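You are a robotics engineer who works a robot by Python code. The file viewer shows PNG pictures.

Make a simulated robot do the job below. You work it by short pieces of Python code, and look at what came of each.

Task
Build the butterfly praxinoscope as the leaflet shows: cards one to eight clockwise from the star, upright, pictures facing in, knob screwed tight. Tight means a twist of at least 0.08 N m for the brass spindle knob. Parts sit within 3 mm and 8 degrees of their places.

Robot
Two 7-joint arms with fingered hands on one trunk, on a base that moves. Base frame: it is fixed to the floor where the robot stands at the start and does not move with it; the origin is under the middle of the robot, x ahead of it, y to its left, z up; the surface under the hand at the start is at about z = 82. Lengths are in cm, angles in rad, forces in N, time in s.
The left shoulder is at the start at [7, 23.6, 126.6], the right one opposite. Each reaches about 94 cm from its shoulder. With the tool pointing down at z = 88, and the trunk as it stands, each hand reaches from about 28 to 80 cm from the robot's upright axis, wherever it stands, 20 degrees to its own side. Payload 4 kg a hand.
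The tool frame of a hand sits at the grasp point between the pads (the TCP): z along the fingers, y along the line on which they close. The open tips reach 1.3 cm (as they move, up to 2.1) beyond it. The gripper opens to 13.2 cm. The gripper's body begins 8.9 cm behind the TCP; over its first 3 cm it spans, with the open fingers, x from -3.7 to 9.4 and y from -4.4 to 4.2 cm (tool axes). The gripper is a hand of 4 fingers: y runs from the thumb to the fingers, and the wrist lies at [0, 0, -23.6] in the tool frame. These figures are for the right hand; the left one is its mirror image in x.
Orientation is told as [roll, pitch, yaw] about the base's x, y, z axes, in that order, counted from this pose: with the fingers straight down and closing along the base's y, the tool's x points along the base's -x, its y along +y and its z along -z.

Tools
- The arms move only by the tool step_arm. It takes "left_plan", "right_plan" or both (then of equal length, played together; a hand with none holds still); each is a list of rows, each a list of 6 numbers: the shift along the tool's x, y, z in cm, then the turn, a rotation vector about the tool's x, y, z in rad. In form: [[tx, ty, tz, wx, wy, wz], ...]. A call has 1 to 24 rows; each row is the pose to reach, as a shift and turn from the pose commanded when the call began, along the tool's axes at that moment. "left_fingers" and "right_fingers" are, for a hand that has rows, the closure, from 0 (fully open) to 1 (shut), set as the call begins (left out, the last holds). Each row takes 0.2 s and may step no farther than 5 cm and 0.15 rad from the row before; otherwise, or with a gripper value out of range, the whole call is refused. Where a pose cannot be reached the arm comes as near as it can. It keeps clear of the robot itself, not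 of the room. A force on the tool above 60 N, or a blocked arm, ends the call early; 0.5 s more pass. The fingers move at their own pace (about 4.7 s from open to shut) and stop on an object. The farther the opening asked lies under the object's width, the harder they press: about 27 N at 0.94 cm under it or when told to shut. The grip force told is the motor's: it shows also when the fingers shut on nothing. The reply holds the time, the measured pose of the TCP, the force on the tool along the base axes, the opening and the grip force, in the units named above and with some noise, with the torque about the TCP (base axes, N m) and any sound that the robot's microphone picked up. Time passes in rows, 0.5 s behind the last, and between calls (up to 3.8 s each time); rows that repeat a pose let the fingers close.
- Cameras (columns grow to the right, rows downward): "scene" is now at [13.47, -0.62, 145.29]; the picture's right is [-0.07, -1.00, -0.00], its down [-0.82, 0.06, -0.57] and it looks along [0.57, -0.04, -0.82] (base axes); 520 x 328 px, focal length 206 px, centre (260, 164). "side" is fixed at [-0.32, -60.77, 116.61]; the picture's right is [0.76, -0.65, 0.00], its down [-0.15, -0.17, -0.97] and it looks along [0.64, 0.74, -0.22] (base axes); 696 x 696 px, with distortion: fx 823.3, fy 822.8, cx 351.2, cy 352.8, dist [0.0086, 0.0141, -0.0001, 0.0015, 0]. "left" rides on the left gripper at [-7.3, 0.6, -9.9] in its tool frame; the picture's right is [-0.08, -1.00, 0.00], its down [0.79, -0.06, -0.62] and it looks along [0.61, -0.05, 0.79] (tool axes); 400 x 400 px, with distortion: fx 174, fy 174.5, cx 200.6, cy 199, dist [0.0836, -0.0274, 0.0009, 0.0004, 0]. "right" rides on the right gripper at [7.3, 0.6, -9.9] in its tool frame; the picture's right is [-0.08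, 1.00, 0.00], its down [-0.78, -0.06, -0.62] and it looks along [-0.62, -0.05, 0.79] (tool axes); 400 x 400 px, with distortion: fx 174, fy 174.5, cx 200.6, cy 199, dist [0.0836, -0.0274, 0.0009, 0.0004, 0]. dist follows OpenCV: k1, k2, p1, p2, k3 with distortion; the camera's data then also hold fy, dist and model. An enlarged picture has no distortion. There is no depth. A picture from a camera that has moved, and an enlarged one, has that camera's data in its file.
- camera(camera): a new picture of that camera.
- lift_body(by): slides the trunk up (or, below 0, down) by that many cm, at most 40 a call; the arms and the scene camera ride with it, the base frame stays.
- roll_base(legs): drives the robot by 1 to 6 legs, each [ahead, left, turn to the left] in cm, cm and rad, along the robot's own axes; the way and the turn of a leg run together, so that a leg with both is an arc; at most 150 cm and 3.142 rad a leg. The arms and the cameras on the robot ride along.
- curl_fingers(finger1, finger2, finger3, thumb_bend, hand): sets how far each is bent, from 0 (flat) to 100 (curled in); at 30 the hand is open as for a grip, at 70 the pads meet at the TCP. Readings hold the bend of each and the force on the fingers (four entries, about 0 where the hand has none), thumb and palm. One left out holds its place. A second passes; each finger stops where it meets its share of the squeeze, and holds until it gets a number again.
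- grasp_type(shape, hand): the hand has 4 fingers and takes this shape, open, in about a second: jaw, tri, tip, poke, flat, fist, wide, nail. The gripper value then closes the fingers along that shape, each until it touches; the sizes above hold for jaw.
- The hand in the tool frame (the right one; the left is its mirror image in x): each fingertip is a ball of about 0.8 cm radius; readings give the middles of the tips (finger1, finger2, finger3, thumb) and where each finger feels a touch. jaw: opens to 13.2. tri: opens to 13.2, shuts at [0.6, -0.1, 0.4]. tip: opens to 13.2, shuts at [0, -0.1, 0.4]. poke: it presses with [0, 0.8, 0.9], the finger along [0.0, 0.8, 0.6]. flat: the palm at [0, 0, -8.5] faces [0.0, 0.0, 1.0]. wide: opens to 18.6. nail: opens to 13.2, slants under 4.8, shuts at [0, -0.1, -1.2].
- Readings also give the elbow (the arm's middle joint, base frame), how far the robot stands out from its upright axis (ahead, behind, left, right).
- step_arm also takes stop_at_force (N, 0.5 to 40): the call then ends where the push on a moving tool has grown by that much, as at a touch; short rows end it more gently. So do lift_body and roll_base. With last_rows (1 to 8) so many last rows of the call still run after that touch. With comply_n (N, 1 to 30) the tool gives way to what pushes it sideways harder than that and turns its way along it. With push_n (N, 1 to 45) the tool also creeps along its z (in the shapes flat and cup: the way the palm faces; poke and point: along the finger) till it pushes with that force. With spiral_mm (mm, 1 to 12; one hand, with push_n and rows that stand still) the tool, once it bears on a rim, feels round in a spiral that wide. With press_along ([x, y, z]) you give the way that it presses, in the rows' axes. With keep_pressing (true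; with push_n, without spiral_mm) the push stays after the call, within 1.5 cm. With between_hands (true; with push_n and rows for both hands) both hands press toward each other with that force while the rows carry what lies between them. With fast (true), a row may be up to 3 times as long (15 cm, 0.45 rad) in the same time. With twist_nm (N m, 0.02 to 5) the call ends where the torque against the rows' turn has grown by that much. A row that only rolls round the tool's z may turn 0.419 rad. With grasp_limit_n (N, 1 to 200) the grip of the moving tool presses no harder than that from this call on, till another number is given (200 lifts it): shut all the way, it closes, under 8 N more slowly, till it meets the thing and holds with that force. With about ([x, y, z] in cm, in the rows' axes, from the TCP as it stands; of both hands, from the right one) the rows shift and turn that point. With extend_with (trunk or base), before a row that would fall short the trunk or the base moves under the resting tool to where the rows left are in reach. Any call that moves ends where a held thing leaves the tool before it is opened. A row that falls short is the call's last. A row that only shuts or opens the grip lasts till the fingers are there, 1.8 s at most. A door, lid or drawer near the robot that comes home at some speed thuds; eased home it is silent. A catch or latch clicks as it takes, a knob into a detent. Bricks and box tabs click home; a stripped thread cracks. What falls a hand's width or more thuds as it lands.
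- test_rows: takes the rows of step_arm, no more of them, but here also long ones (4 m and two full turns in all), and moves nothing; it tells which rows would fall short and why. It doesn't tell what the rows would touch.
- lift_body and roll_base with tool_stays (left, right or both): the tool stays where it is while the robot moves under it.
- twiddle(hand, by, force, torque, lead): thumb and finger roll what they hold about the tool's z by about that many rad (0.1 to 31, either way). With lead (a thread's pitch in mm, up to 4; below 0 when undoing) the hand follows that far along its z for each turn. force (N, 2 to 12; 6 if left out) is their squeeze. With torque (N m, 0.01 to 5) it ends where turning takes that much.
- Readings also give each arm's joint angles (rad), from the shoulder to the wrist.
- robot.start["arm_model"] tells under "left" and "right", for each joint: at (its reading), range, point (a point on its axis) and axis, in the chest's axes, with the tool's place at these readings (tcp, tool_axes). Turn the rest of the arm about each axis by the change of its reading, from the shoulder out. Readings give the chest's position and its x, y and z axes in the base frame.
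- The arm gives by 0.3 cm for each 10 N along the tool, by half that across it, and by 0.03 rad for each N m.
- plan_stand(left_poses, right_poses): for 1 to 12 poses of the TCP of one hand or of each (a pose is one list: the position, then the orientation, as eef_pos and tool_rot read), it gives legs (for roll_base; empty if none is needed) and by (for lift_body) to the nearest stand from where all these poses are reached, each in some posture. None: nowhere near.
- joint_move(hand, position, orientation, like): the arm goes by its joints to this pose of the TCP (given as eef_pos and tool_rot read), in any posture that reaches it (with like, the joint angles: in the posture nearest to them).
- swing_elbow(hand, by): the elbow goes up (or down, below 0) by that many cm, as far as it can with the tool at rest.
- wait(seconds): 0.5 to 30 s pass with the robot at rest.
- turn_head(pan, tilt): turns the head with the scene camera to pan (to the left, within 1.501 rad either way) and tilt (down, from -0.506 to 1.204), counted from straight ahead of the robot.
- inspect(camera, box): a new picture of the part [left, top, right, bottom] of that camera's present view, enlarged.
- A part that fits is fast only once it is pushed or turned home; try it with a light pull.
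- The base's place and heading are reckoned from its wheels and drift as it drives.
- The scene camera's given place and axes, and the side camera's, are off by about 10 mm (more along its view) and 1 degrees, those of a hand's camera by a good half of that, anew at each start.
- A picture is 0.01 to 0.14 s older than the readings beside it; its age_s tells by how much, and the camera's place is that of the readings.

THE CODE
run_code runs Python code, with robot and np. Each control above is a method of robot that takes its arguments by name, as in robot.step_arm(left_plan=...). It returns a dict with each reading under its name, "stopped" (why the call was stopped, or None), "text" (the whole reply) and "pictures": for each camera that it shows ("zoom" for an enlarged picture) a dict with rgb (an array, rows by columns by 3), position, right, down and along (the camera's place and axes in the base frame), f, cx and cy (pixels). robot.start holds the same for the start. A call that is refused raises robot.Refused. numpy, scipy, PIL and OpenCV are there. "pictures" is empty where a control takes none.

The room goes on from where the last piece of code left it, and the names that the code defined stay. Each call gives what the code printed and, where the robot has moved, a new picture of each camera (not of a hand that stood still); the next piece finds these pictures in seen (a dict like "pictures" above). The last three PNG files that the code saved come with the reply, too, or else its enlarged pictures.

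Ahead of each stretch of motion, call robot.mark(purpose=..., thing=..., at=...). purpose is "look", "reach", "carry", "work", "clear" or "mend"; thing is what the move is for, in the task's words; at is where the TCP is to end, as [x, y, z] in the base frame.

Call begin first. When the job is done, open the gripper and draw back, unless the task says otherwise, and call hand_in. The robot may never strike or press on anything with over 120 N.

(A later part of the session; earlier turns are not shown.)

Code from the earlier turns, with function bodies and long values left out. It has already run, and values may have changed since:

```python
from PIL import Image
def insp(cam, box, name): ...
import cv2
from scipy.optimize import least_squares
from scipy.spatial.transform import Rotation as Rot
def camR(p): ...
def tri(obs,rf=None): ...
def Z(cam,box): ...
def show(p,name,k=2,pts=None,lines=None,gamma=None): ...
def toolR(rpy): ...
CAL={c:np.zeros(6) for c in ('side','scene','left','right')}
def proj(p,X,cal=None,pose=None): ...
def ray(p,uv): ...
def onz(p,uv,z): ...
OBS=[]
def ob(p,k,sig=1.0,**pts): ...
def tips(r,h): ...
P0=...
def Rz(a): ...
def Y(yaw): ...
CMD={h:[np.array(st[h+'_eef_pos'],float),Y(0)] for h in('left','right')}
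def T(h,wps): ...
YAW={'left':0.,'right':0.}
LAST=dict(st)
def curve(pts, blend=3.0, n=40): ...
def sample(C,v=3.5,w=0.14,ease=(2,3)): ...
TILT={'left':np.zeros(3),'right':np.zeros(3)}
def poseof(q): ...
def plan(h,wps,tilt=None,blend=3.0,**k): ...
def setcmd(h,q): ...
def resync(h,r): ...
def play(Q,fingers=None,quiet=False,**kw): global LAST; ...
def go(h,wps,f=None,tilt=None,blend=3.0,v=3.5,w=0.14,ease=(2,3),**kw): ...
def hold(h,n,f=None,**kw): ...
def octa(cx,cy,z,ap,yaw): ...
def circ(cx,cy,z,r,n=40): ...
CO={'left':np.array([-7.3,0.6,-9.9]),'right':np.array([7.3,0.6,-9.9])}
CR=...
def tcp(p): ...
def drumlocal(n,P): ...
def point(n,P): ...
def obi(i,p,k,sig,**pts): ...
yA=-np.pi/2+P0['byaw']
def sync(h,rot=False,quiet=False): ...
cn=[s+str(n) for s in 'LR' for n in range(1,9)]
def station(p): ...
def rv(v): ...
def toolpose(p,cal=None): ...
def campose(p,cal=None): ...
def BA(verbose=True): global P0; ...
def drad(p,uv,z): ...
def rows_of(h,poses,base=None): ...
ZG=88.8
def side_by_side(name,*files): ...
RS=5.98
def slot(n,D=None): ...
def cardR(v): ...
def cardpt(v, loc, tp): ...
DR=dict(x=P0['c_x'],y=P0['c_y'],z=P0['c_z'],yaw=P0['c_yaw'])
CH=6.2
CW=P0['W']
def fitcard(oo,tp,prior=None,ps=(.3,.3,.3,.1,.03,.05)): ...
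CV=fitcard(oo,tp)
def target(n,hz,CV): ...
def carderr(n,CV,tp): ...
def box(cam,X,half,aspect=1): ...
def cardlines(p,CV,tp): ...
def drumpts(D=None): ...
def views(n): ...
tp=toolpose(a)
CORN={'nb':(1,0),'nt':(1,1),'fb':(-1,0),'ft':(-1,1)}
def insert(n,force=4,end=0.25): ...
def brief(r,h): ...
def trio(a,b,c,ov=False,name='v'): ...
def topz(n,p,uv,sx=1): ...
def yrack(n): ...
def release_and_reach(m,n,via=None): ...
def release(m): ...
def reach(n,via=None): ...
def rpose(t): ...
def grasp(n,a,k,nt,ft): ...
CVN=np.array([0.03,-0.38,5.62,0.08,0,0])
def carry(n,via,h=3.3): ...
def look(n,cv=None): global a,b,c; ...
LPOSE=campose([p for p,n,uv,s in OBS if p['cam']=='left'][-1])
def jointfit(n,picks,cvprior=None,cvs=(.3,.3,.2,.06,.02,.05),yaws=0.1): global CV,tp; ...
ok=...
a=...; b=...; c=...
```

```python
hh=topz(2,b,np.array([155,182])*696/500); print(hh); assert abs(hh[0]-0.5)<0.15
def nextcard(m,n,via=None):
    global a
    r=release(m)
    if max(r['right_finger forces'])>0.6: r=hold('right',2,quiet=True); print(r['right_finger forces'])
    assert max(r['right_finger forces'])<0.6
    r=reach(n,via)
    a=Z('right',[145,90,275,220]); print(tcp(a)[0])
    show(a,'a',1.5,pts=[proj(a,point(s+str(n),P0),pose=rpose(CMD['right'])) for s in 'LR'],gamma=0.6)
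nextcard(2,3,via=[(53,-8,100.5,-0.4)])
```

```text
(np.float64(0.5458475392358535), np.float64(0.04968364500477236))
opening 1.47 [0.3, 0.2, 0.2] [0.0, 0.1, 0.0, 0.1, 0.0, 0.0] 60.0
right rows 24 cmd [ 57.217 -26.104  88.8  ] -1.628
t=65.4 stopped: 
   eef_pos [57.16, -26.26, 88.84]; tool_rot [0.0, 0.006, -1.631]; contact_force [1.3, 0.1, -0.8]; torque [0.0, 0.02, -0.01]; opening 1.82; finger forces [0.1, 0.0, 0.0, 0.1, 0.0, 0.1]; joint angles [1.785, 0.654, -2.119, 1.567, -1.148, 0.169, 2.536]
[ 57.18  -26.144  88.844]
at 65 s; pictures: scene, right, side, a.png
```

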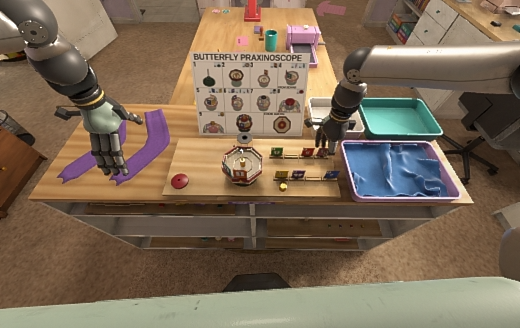

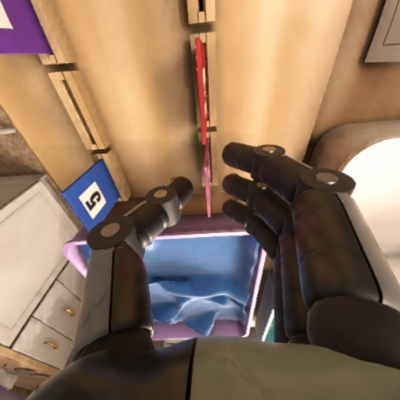

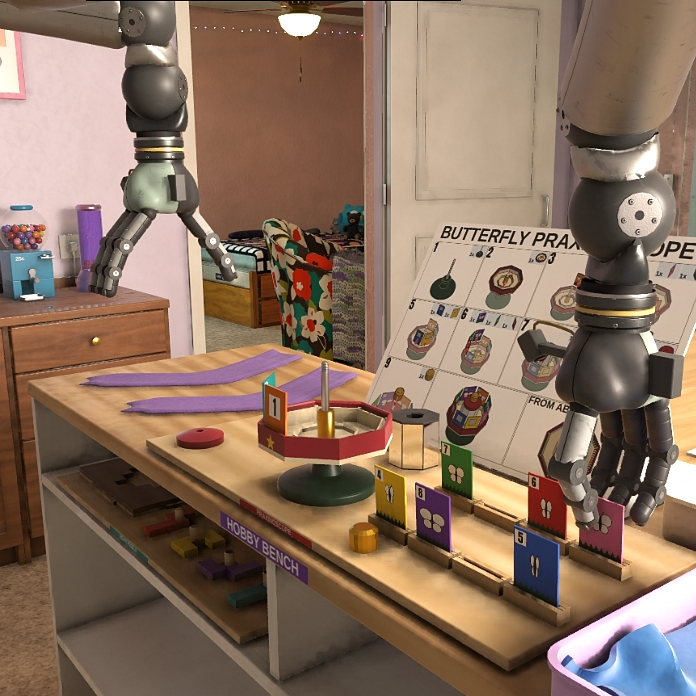

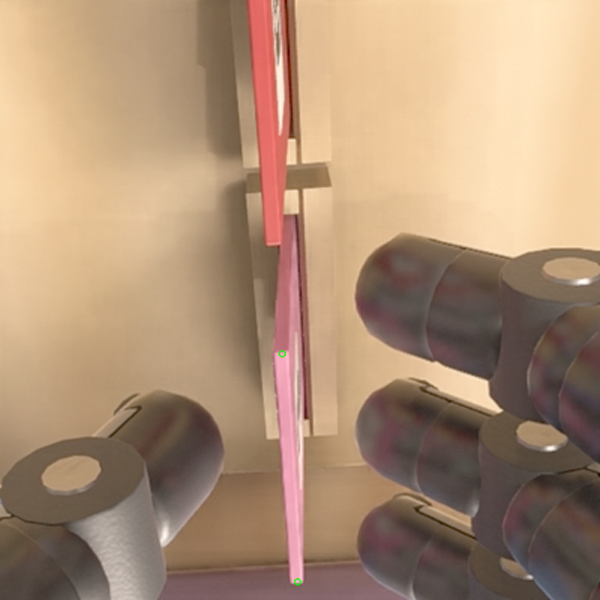

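```python
CVN=np.array([0.0,-0.42,5.6,0.079,0,0])
grasp(3,a,1.5,(281,351),(296,583))
r=carry(3,[(56.5,-12,103),(55.5,3,103)])
look(3)
```

```text
tool is [ 57.232 -26.137  88.783] cmd [ 57.217 -26.104  88.8  ] rot err [0.    0.005 0.004] res [-0.478  0.593  0.639 -0.956]
[2.2, 4.9, 2.2, 0.0, 8.8, 0.0] [[2.3, 0.7, 0.52], [-0.01, 0.74, 0.6], [-2.31, 0.67, 0.53], [0.0, -0.78, 0.33]] [0.76, -0.04, 0.09]
right rows 21 cmd [52.362  8.74  97.044] -0.101
t=72.0 stopped: 
   eef_pos [52.26, 8.89, 97.15]; tool_rot [0.078, -0.004, -0.1]; contact_force [0.1, 0.0, 0.1]; torque [-0.01, -0.02, 0.0]; opening 0.0; finger forces [1.7, 5.5, 1.9, 0.1, 9.2, 0.0]; joint angles [1.948, -0.059, -2.039, 1.468, -1.031, 0.407, 1.672]
at 72 s; pictures: scene, right, side, a.png, b.png, c.png
```

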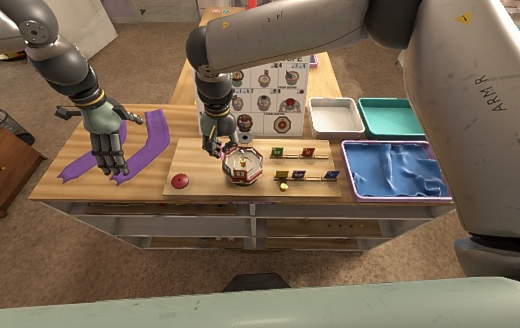

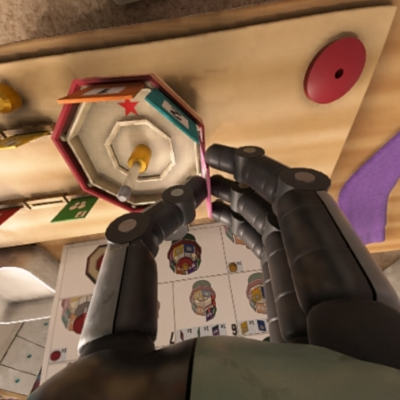

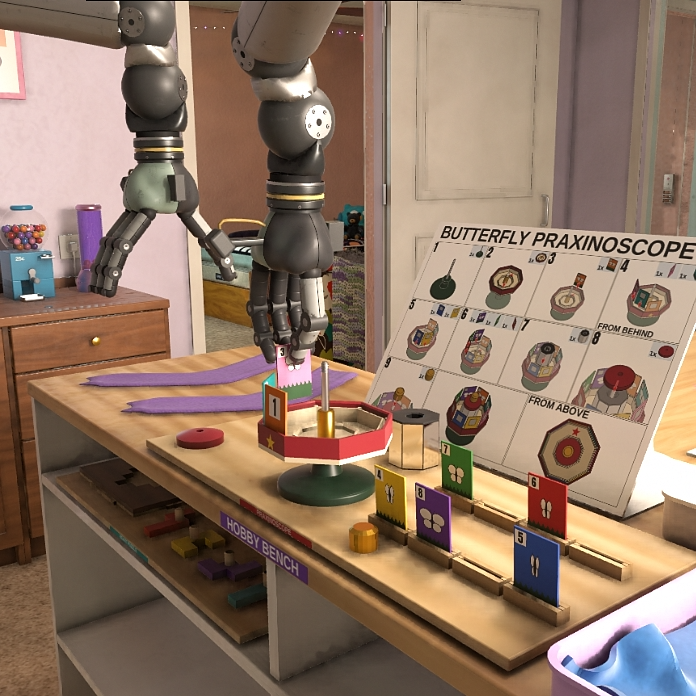

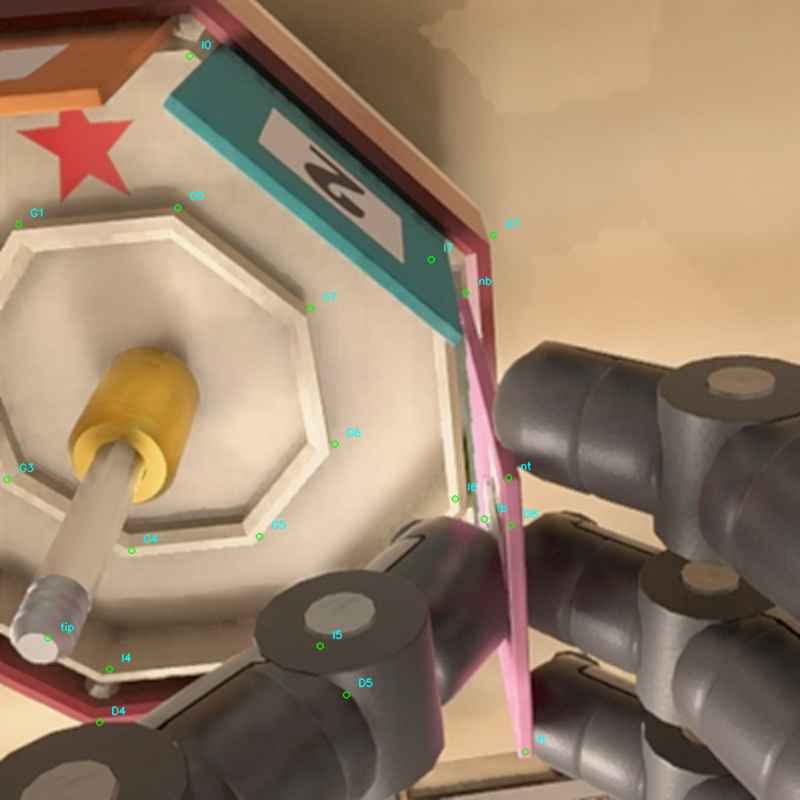

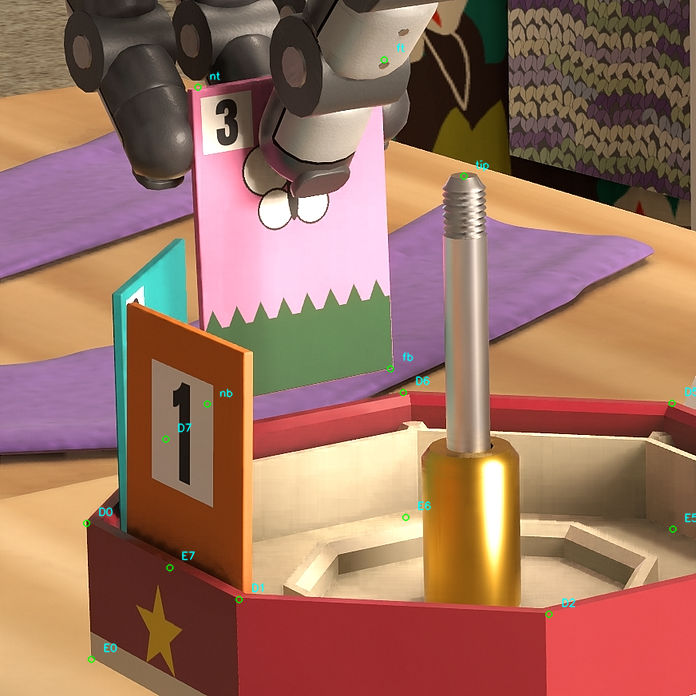

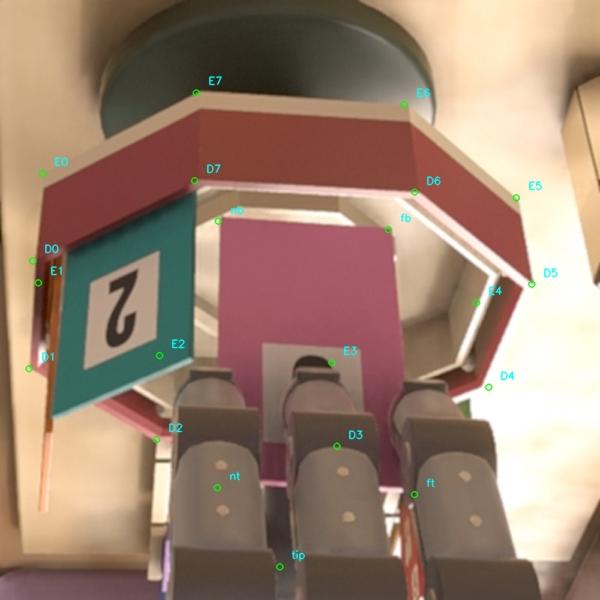

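```python
ok=jointfit(3,[(a,2,dict(G0=(177,215),G1=(17,230),G7=(307,315),G6=(331,450),G5=(254,541),G4=(126,554),I4=(103,677),tip=(38,647),nb=(463,297),nt=(510,478),ft=(525,757),D7=(490,246))),
 (b,1,dict(nt=(194,89),fb=(392,367),D0=(87,524),D1=(237,601),D2=(545,614),E0=(91,659))),
 (c,1.5,dict(nb=(221,217),fb=(392,227),D7=(197,180),D6=(417,191),D5=(533,284),D0=(35,261)))])
if ok:
    r=insert(3); a,b,c=views(3); trio(a,b,c)
```

```text
tool off [-0.021  0.1   -0.097 -0.001  0.003 -0.001] card [-0.092 -0.465  5.519  0.086 -0.017  0.003] drum {'x': 51.762, 'y': 2.816, 'z': 88.128, 'yaw': -0.108} left [-0.022 -0.037  0.016]
rms 0.65 [('sideD1', array([-0.3, -1.9]))]
bottom: along 0.001 out 0.039 height 3.280 turn [ 0.008 -0.013 -0.003]
right rows 10 cmd [52.46  8.68 94.14] -0.107
t=74.9 stopped: stopped in row 10 (right hand): the force on the tool changed by as much as was asked; the commanded pose now 
   eef_pos [52.46, 8.68, 94.14]; tool_rot [0.085, 0.012, -0.103]; contact_force [-0.4, 0.8, 0.5]; torque [0.01, -0.03, -0.01]; opening 0.0; finger forces [1.8, 6.1, 1.6, 0.1, 9.5, 0.1]; joint angles [1.887, -0.061, -2.059, 1.442, -1.007, 0.379, 1.653]
at 75 s; pictures: scene, right, side, v.png
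```

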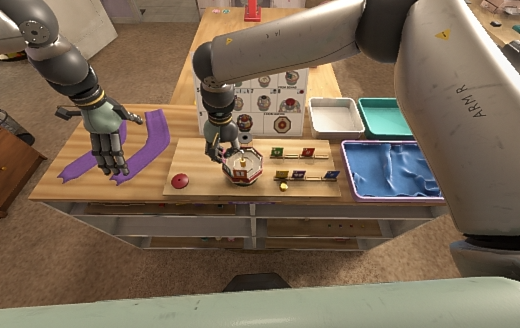

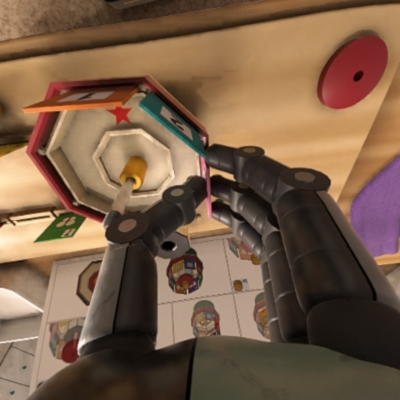

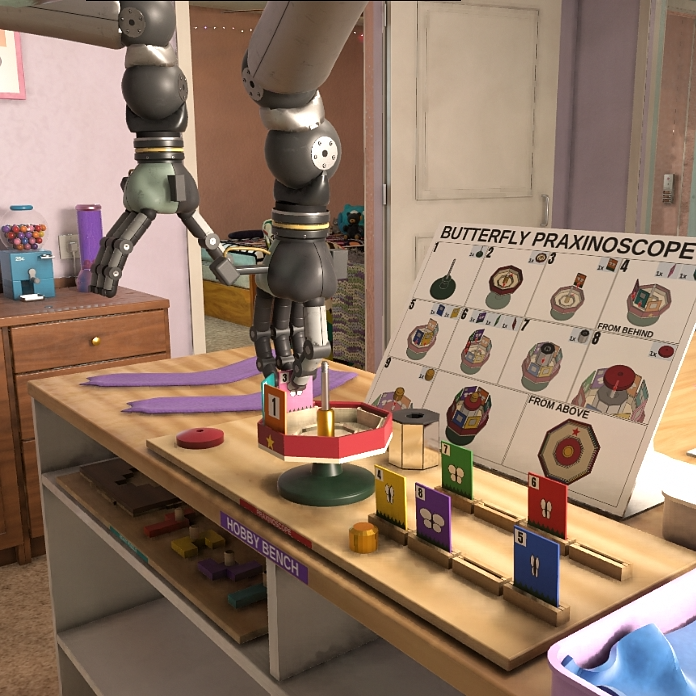

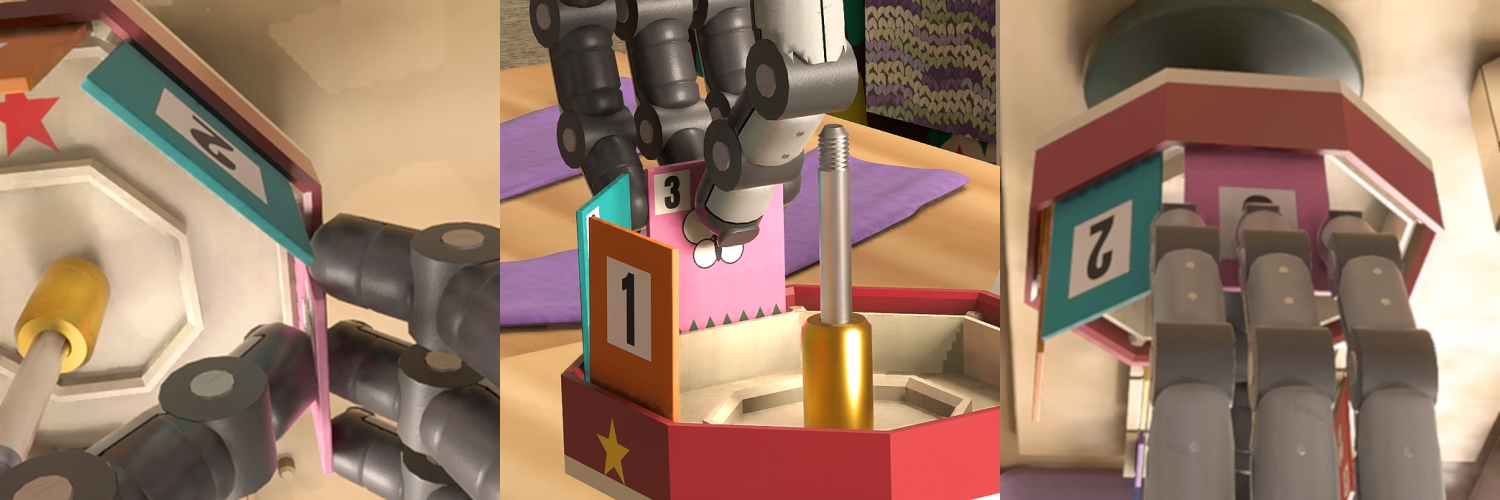

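```python
hh=topz(3,b,np.array([146,168])*696/500); print(hh); assert abs(hh[0]-0.5)<0.15
nextcard(3,4,via=[(49.5,-5,100.5,-1.25)])
```

```text
(np.float64(0.44537737709579783), np.float64(0.013107796979505499))
opening 1.71 [-0.2, -0.4, -0.5] [0.0, 0.0, 0.0, 0.1, 0.1, 0.1] 76.3
right rows 18 cmd [ 48.722 -10.002  88.8  ] -1.628
t=80.3 stopped: 
   eef_pos [48.64, -10.02, 88.77]; tool_rot [0.005, 0.0, -1.628]; contact_force [-1.1, 0.1, -0.2]; torque [0.04, 0.01, 0.01]; opening 2.08; finger forces [0.0, 0.1, 0.1, 0.0, 0.1, 0.0]; joint angles [1.662, 0.443, -1.89, 1.829, -1.276, 0.0, 3.002]
[48.607 -9.9   88.645]
at 80 s; pictures: scene, right, side, a.png
```

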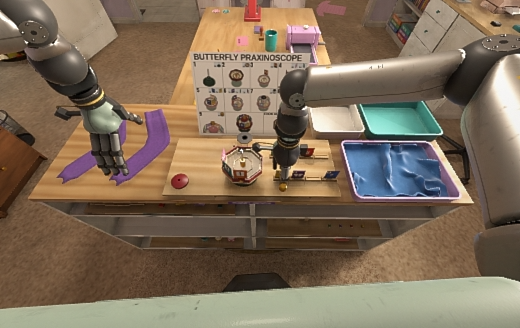

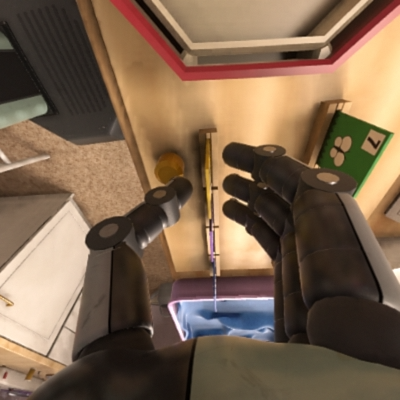

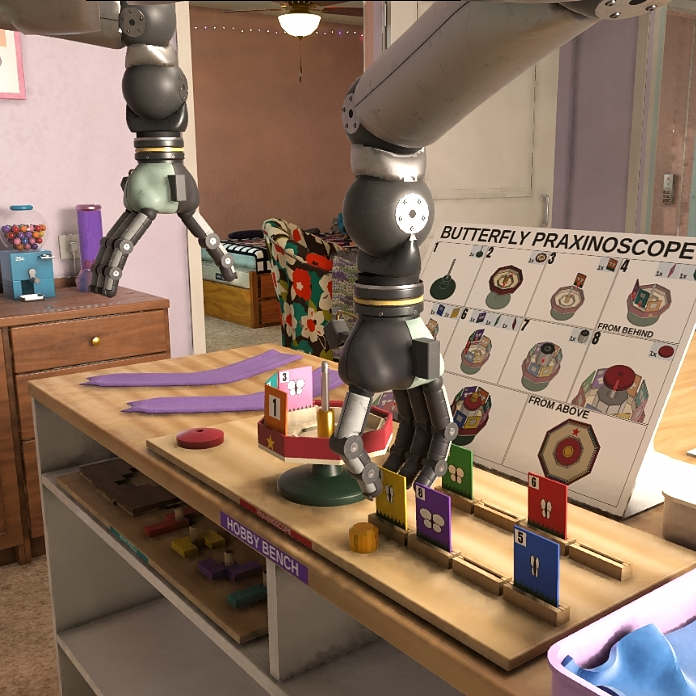

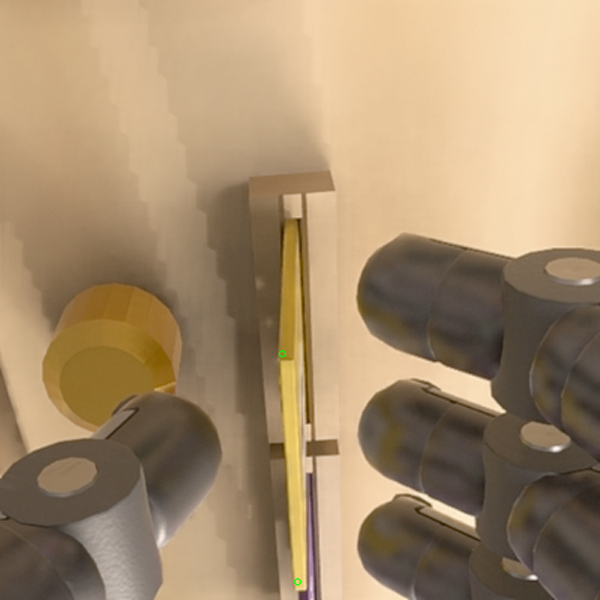

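```python
kn1=a
def TT(h,wps):
    rows=rows_of(h,[(p,Y(y)) for p,y in wps]); return robot.test_rows(**{h+'_plan':rows})['text'].split('\n')[0]
t=TT('right',[((48.7,-10,93),yA),((48.7,-10,97),yA),((52,-6,103),-1.35),((56.4,6.5,103),-0.89),((56.4,6.5,94),-0.89)]); print(t); assert 'every row' in t
CVN=np.array([-0.05,-0.43,5.55,0.081,-0.005,0])
grasp(4,a,1.5,(286,359),(301,590))
r=carry(4,[(51.5,-7,103),(56.5,0,103)])
look(4)
```

```text
every row is in reach
tool is [48.681 -9.968 88.683] cmd [ 48.722 -10.002  88.8  ] rot err [-0.004  0.     0.   ] res [ 0.107  0.741 -0.108 -1.159]
[2.3, 4.6, 2.5, 0.0, 8.8, 0.0] [[2.27, 0.68, 0.49], [0.05, 0.62, 0.61], [-2.28, 0.59, 0.54], [0.04, -1.01, 0.39]] [0.78, -0.02, 0.07]
right rows 16 cmd [56.393  6.566 96.995] -0.894
t=86.0 stopped: 
   eef_pos [56.36, 6.6, 97.04]; tool_rot [0.082, 0.001, -0.901]; contact_force [-0.4, -0.3, 0.4]; torque [0.0, 0.03, 0.01]; opening 0.0; finger forces [2.4, 4.5, 2.3, 0.0, 9.2, 0.0]; joint angles [1.913, -0.042, -2.033, 1.375, -1.098, 0.367, 2.351]
at 86 s; pictures: scene, right, side, a.png, b.png, c.png
```

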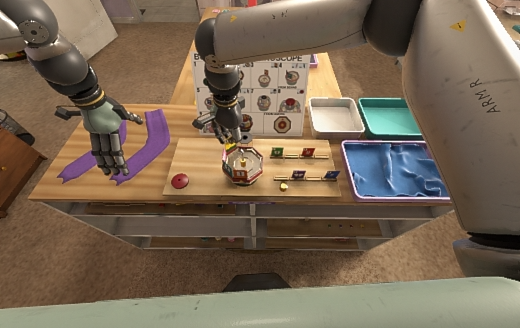

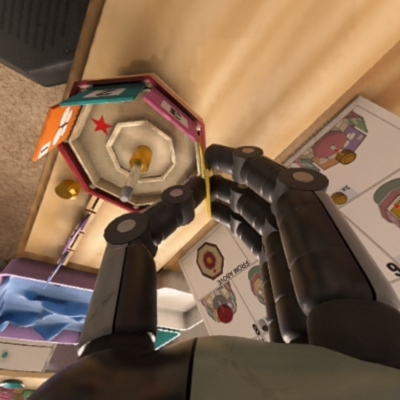

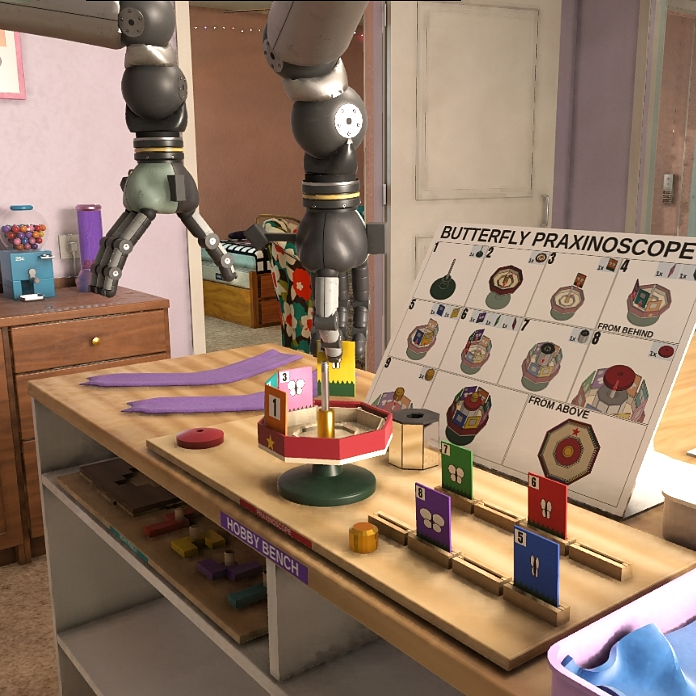

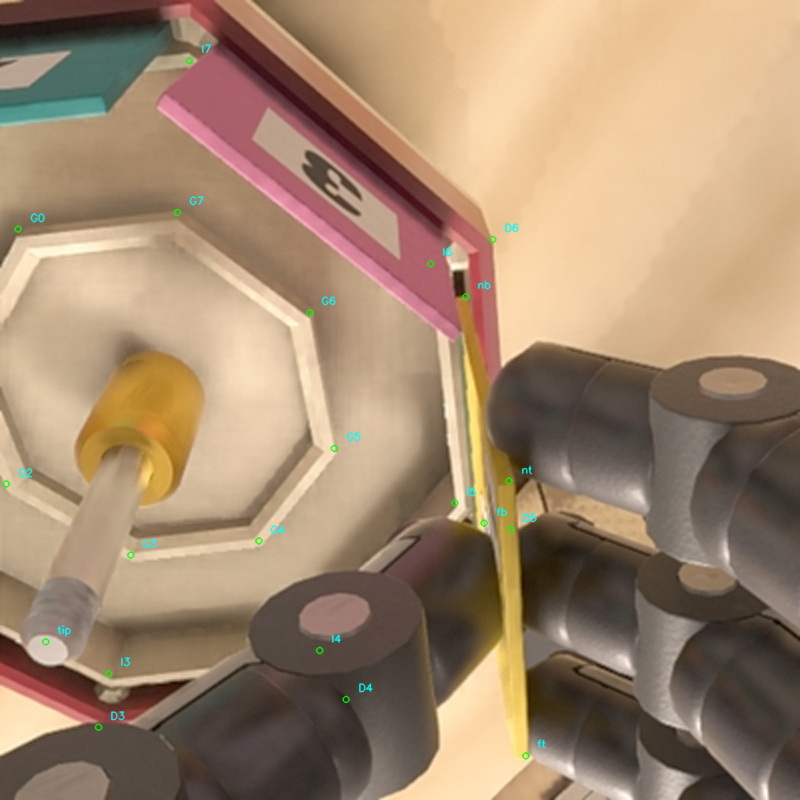

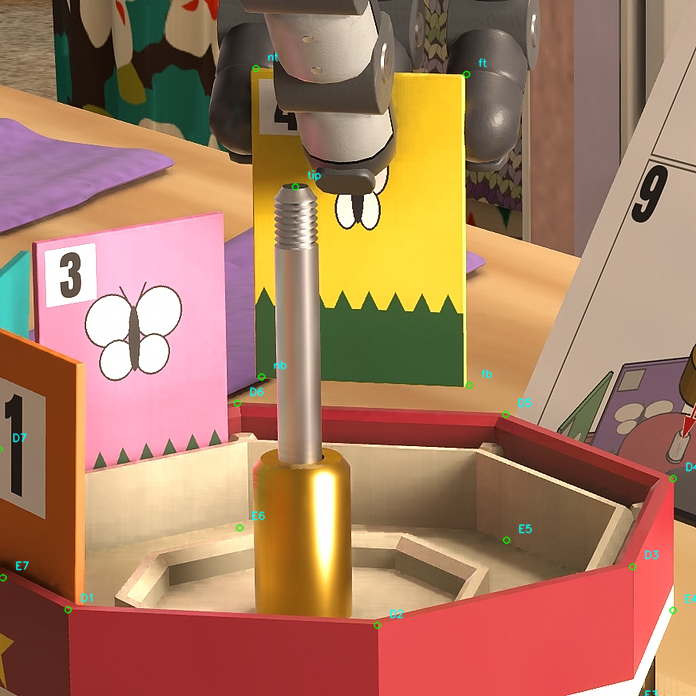

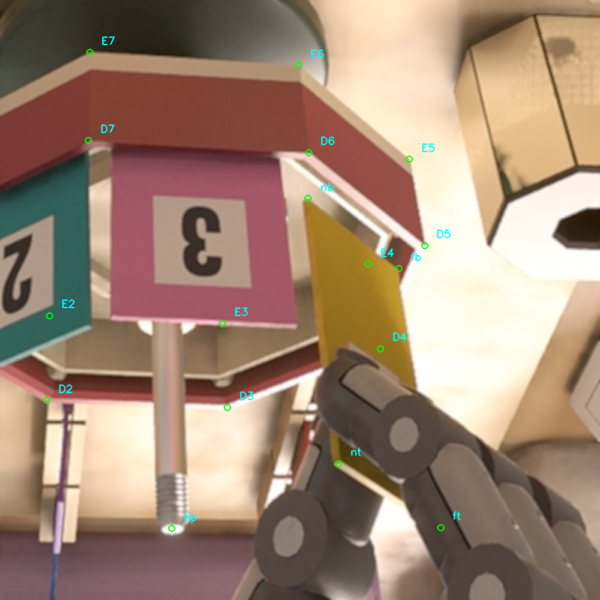

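```python
ok=jointfit(4,[(a,2,dict(G7=(181,219),G0=(22,236),G6=(311,317),G5=(336,451),G4=(262,543),G3=(134,557),I3=(111,680),tip=(48,649),nb=(462,298),nt=(505,480),ft=(519,758),D6=(493,245))),
 (b,1,dict(nt=(251,68),ft=(464,74),nb=(257,378),fb=(467,386),D1=(68,611),D2=(377,625),D3=(633,567),D4=(674,479))),
 (c,1.5,dict(nb=(305,199),fb=(396,268),D7=(89,141),D6=(309,153),D5=(425,246),D2=(46,400),D3=(228,407),tip=(172,528)))])
if ok:
    r=insert(4); a,b,c=views(4); trio(a,b,c)
    for n in (5,6,7,8):
        print(n,TT('right',[((56,6,100.5),-0.89),((54,-5,101),1.5),((P0['x%d'%n],P0['y%d'%n],100),3.5),((P0['x%d'%n],P0['y%d'%n],96),yrack(n)),((P0['x%d'%n],P0['y%d'%n],ZG),yrack(n))]))
    trio(a,b,c)
```

```text
tool off [-0.039  0.048 -0.009 -0.     0.002 -0.003] card [-0.064 -0.49   5.527  0.081 -0.008  0.001] drum {'x': 51.765, 'y': 2.812, 'z': 88.128, 'yaw': -0.11} left [-0.005 -0.008  0.   ]
rms 0.56 []
bottom: along 0.066 out -0.072 height 3.309 turn [ 0.002 -0.002  0.004]
right rows 10 cmd [56.45   6.592 93.927] -0.895
t=88.3 stopped: 
   eef_pos [56.55, 6.56, 94.06]; tool_rot [0.085, 0.005, -0.893]; contact_force [0.8, 0.3, 3.2]; torque [0.0, 0.01, 0.02]; opening 0.0; finger forces [2.2, 5.3, 2.2, 0.1, 9.8, 0.0]; joint angles [1.857, -0.045, -2.053, 1.358, -1.068, 0.325, 2.334]
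5 right hand would fall short: row 4, 5 (row 4: joint 3, 7 at its end (1 is at the shoulder); short by 1.6 cm and 0.471 rad; another posture of the arm reaches the last pose; with extend_with the robot looks for a place from which the rows are in reach)
6 right hand would fall short: row 4, 5 (row 4: joint 3, 7 at its end (1 is at the shoulder); short by 1.4 cm and 0.419 rad; another posture of the arm reaches the last pose; with extend_with the robot looks for a place from which the rows are in reach)
7 right hand would fall short: row 4, 5 (row 4: joint 3, 7 at its end (1 is at the shoulder); short by 0.6 cm and 0.157 rad; another posture of the arm reaches the last pose; with extend_with the robot looks for a place from which the rows are in reach)
8 right hand would fall short: row 4, 5 (row 4: joint 3, 7 at its end (1 is at the shoulder); short by 0.4 cm and 0.122 rad; another posture of the arm reaches the last pose; with extend_with the robot looks for a place from which the rows are in reach)
at 88 s; pictures: scene, right, side, v.png
```

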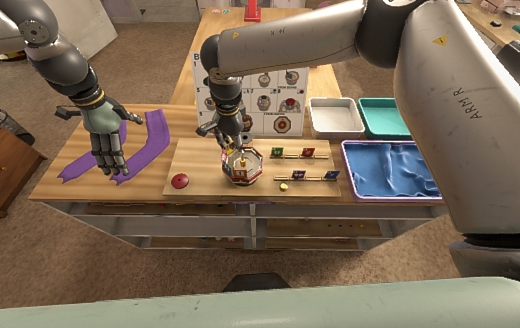

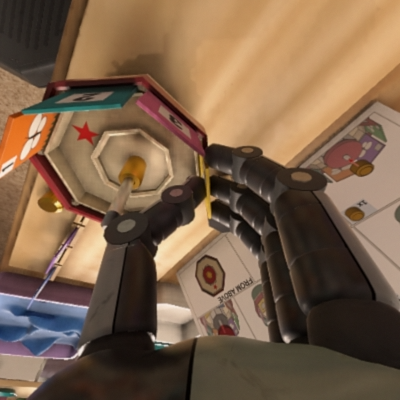

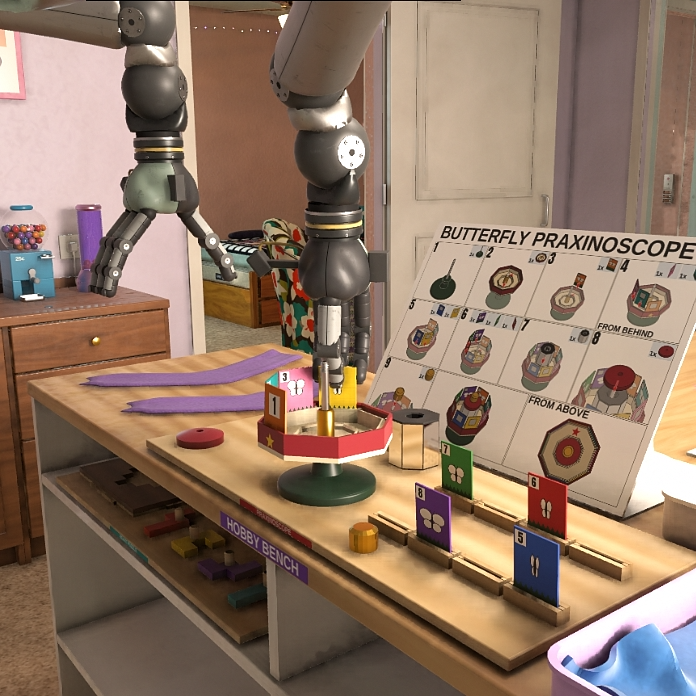

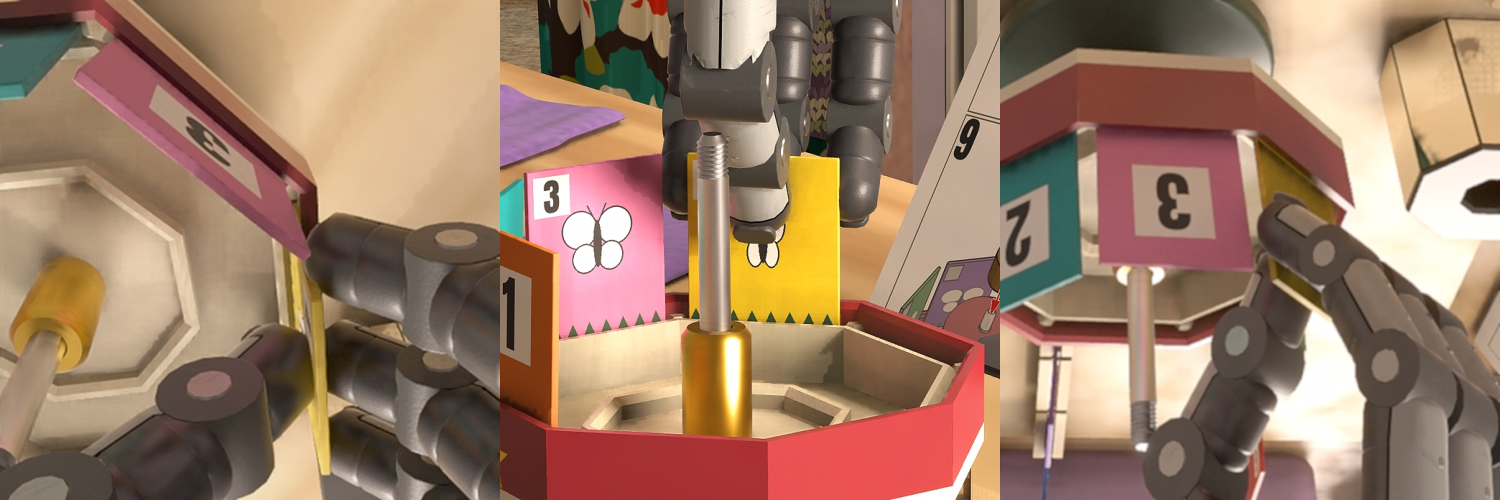

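```python
print(topz(4,b,np.array([339,158])*696/500,-1))
def TQ(h,Q): return robot.test_rows(**{h+'_plan':rows_of(h,[poseof(np.r_[q,np.zeros(7-len(q))]) for q in Q])})['text'].split('\n')[0]
for n in (5,8):
  for extra in (0,0.05,0.1):
    q=target(5,0.3,CVN); q[3]-=2*np.pi+extra; q1=q.copy(); q1[2]=103; x,y=P0['x%d'%n],P0['y%d'%n]
    print(n,extra,TQ('right',[(56,6,100.5,-0.89),(x,y,97,yA),(x,y,ZG,yA),(x,y,97,yA),q1,q]))
Image.new('RGB',(8,8)).save('n.png')
```

```text
(np.float64(0.42175057893271894), np.float64(0.06807471216129256))
5 0 every row is in reach
5 0.05 every row is in reach
5 0.1 right hand would fall short: row 5 (row 5: joint 5, 7 at its end (1 is at the shoulder); short by 6.6 cm and 0.035 rad; another posture of the arm reaches the last pose; with extend_with the robot looks for a place from which the rows are in reach)
8 0 every row is in reach
8 0.05 every row is in reach
8 0.1 right hand would fall short: row 5 (row 5: joint 5, 7 at its end (1 is at the shoulder); short by 9.4 cm and 0.087 rad; another posture of the arm reaches the last pose; with extend_with the robot looks for a place from which the rows are in reach)
at 88 s; pictures: scene, side, n.png
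```

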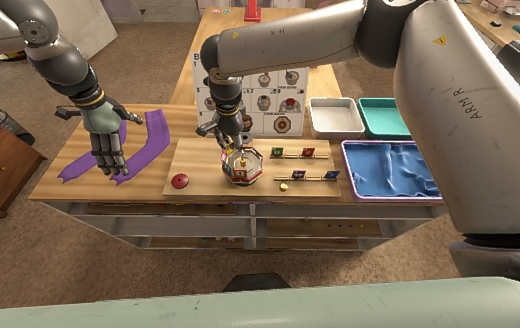

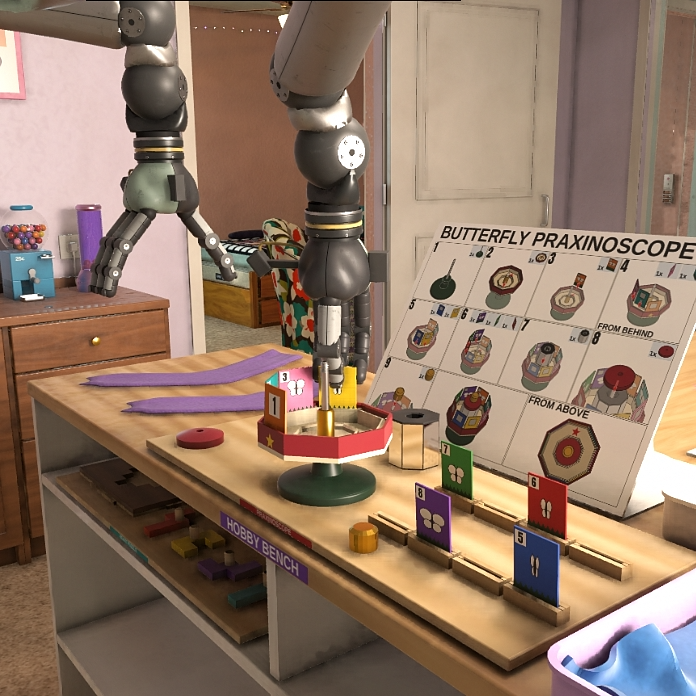

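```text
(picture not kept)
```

```python
def slot(n,D=None):
    D=D or DR; f=D['yaw']+np.pi-(n-1)*np.pi/4
    return D['x']+RS*np.cos(f),D['y']+RS*np.sin(f),f-np.pi/2
def yrack(n): return -np.pi/2+P0['byaw']
def swing(n,ang):
    y0=DR['yaw']; sp=np.r_[0.15,.4,.7,np.ones(10),.7,.4,.15]; s=np.cumsum(sp)/sp.sum(); Q=[]
    for i,u in enumerate(s):
        DR['yaw']=y0+u*ang; Q.append(target(n,0.5 if i<len(s)-2 else 0.42 if i<len(s)-1 else 0.33,CV))
    robot.mark(purpose='work',thing='drum',at=[float(v) for v in Q[-1][:3]])
    r=play({'right':np.array(Q)},stop_at_force=5)
    if r['stopped']: DR['yaw']=y0+YAW['right']-slot(n,dict(DR,yaw=y0))[2]
    return r
r=swing(4,np.pi/2); a,b,c=views(4); b=Z('side',[245,350,405,510]); trio(a,b,c)
show(b,'b',1,pts=proj(b,[v for k,v in drumpts().items() if k[0] in 'DEt']))
```

```text
right rows 16 cmd [47.985  7.497 94.007] 0.676
t=92.8 stopped: 
   eef_pos [47.95, 7.48, 94.21]; tool_rot [0.078, 0.007, 0.679]; contact_force [0.4, 0.1, 1.4]; torque [0.07, -0.05, 0.03]; opening 0.0; finger forces [2.2, 5.8, 2.2, 0.0, 9.9, 0.0]; joint angles [2.065, -0.113, -2.251, 1.628, -0.731, 0.492, 1.103]
at 93 s; pictures: scene, right, side, v.png, b.png
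```

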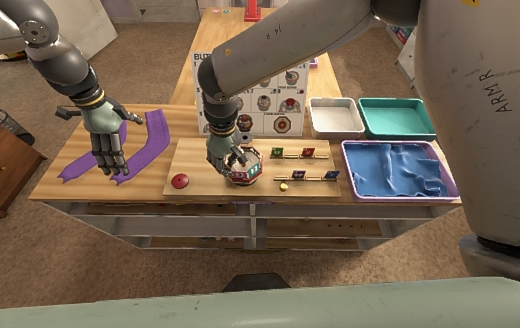

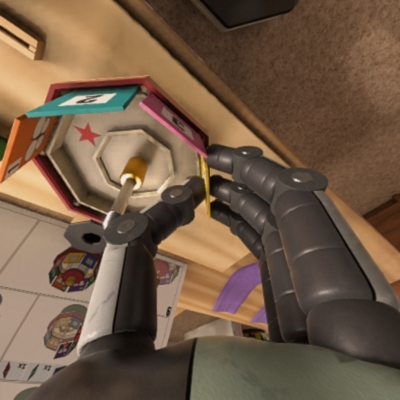

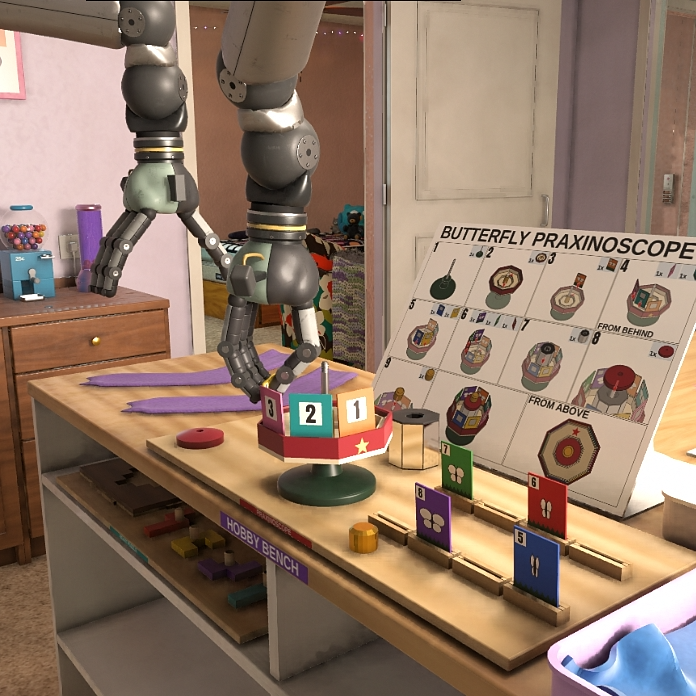

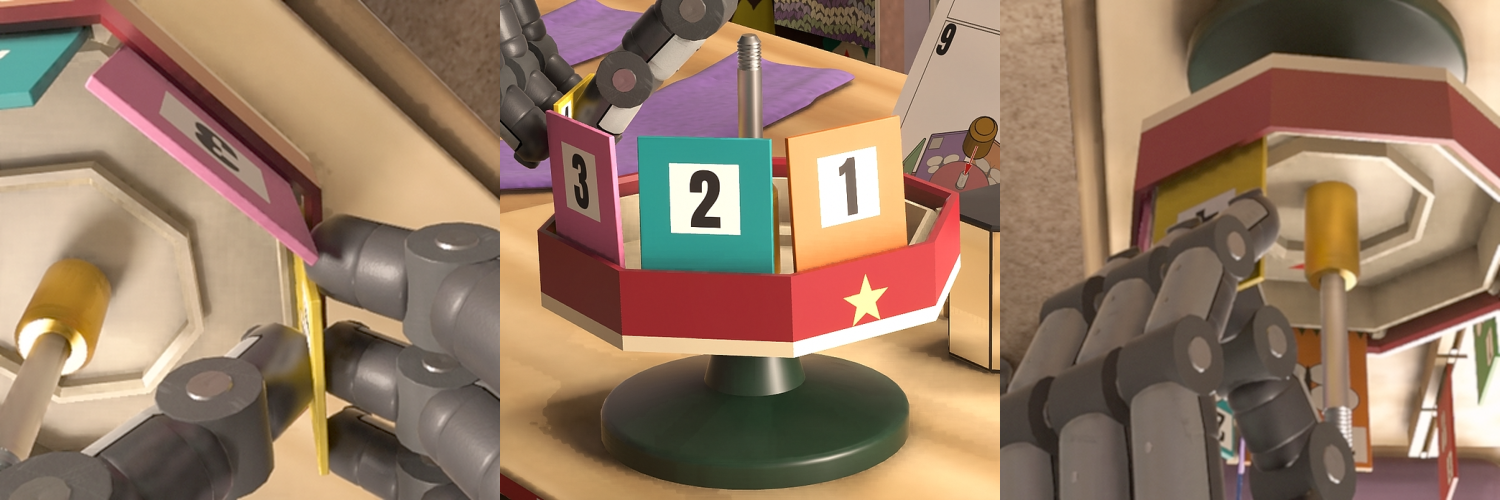

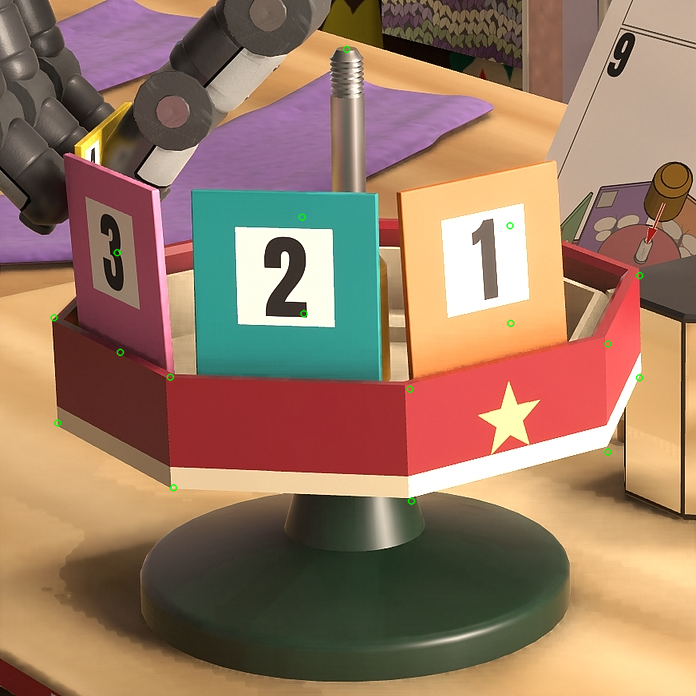

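```python
DR['yaw']-=0.009
def drumcheck():
    global b
    b=Z('side',[250,355,400,475]); show(b,'b',0.8,pts=proj(b,[v for k,v in drumpts().items() if k[0] in 'DEt']))
nextcard(4,5,via=[(47.8,-8,100.5,-0.6)]); drumcheck()
```

```text
opening 1.64 [-1.0, -0.9, -0.1] [0.0, 0.0, 0.1, 0.0, 0.0, 0.1] 94.2
right rows 23 cmd [ 47.691 -26.72   88.8  ] -1.628
t=100.0 stopped: 
   eef_pos [47.79, -26.85, 88.9]; tool_rot [0.002, -0.002, -1.627]; contact_force [0.0, -0.2, -0.6]; torque [-0.01, -0.02, -0.04]; opening 2.01; finger forces [0.0, 0.0, 0.1, 0.0, 0.0, 0.0]; joint angles [1.847, 0.833, -2.15, 1.955, -1.159, 0.031, 2.702]
[ 47.973 -26.653  88.89 ]
at 100 s; pictures: scene, right, side, a.png, b.png
```

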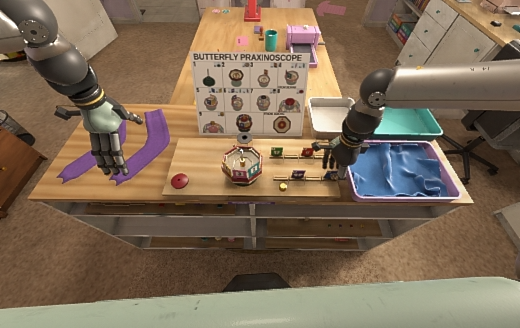

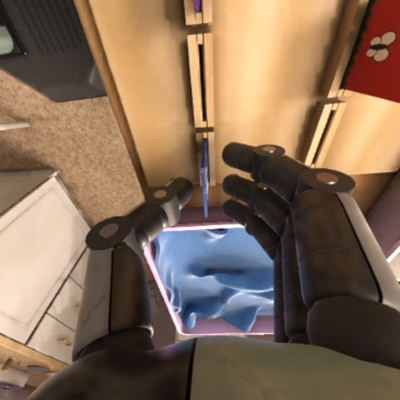

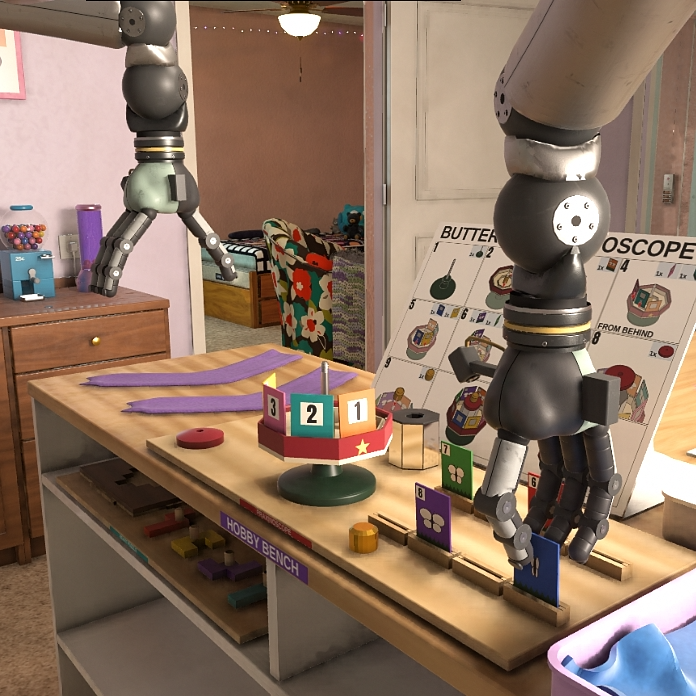

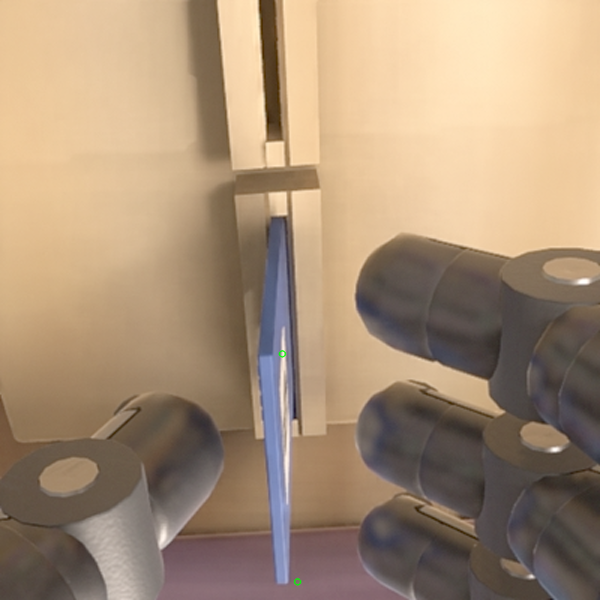

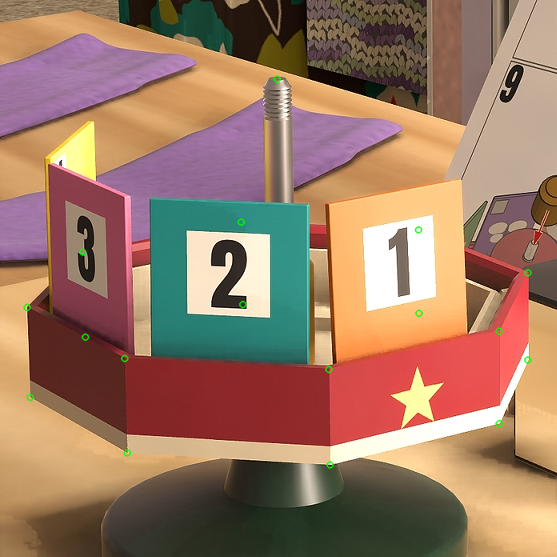

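```python
DR['yaw']+=0.005
CVN=np.array([-0.05,-0.46,5.53,0.081,-0.007,0])
grasp(5,a,1.5,(265,354),(282,583))
r=carry(5,[(52,-13,103),(55,3,103)])
look(5)
```

```text
tool is [ 47.929 -26.729  88.824] cmd [ 47.691 -26.72   88.8  ] rot err [-0.001 -0.002 -0.002] res [-0.298  0.526  0.488 -0.84 ]
[3.5, 1.9, 3.6, 0.1, 8.4, 0.0] [[2.33, 0.72, 0.65], [-0.02, 0.79, 0.5], [-2.22, 0.63, 0.47], [0.0, -0.82, 0.46]] [0.5, -0.06, -0.12]
right rows 21 cmd [52.432  8.766 96.977] -0.114
t=106.8 stopped: 
   eef_pos [52.37, 8.69, 97.14]; tool_rot [0.085, 0.003, -0.117]; contact_force [0.1, 0.0, -0.1]; torque [0.0, -0.01, 0.0]; opening 0.0; finger forces [3.7, 1.8, 3.8, 0.1, 9.2, 0.0]; joint angles [1.939, -0.047, -2.025, 1.468, -1.044, 0.407, 1.676]
at 107 s; pictures: scene, right, side, a.png, b.png, c.png
```

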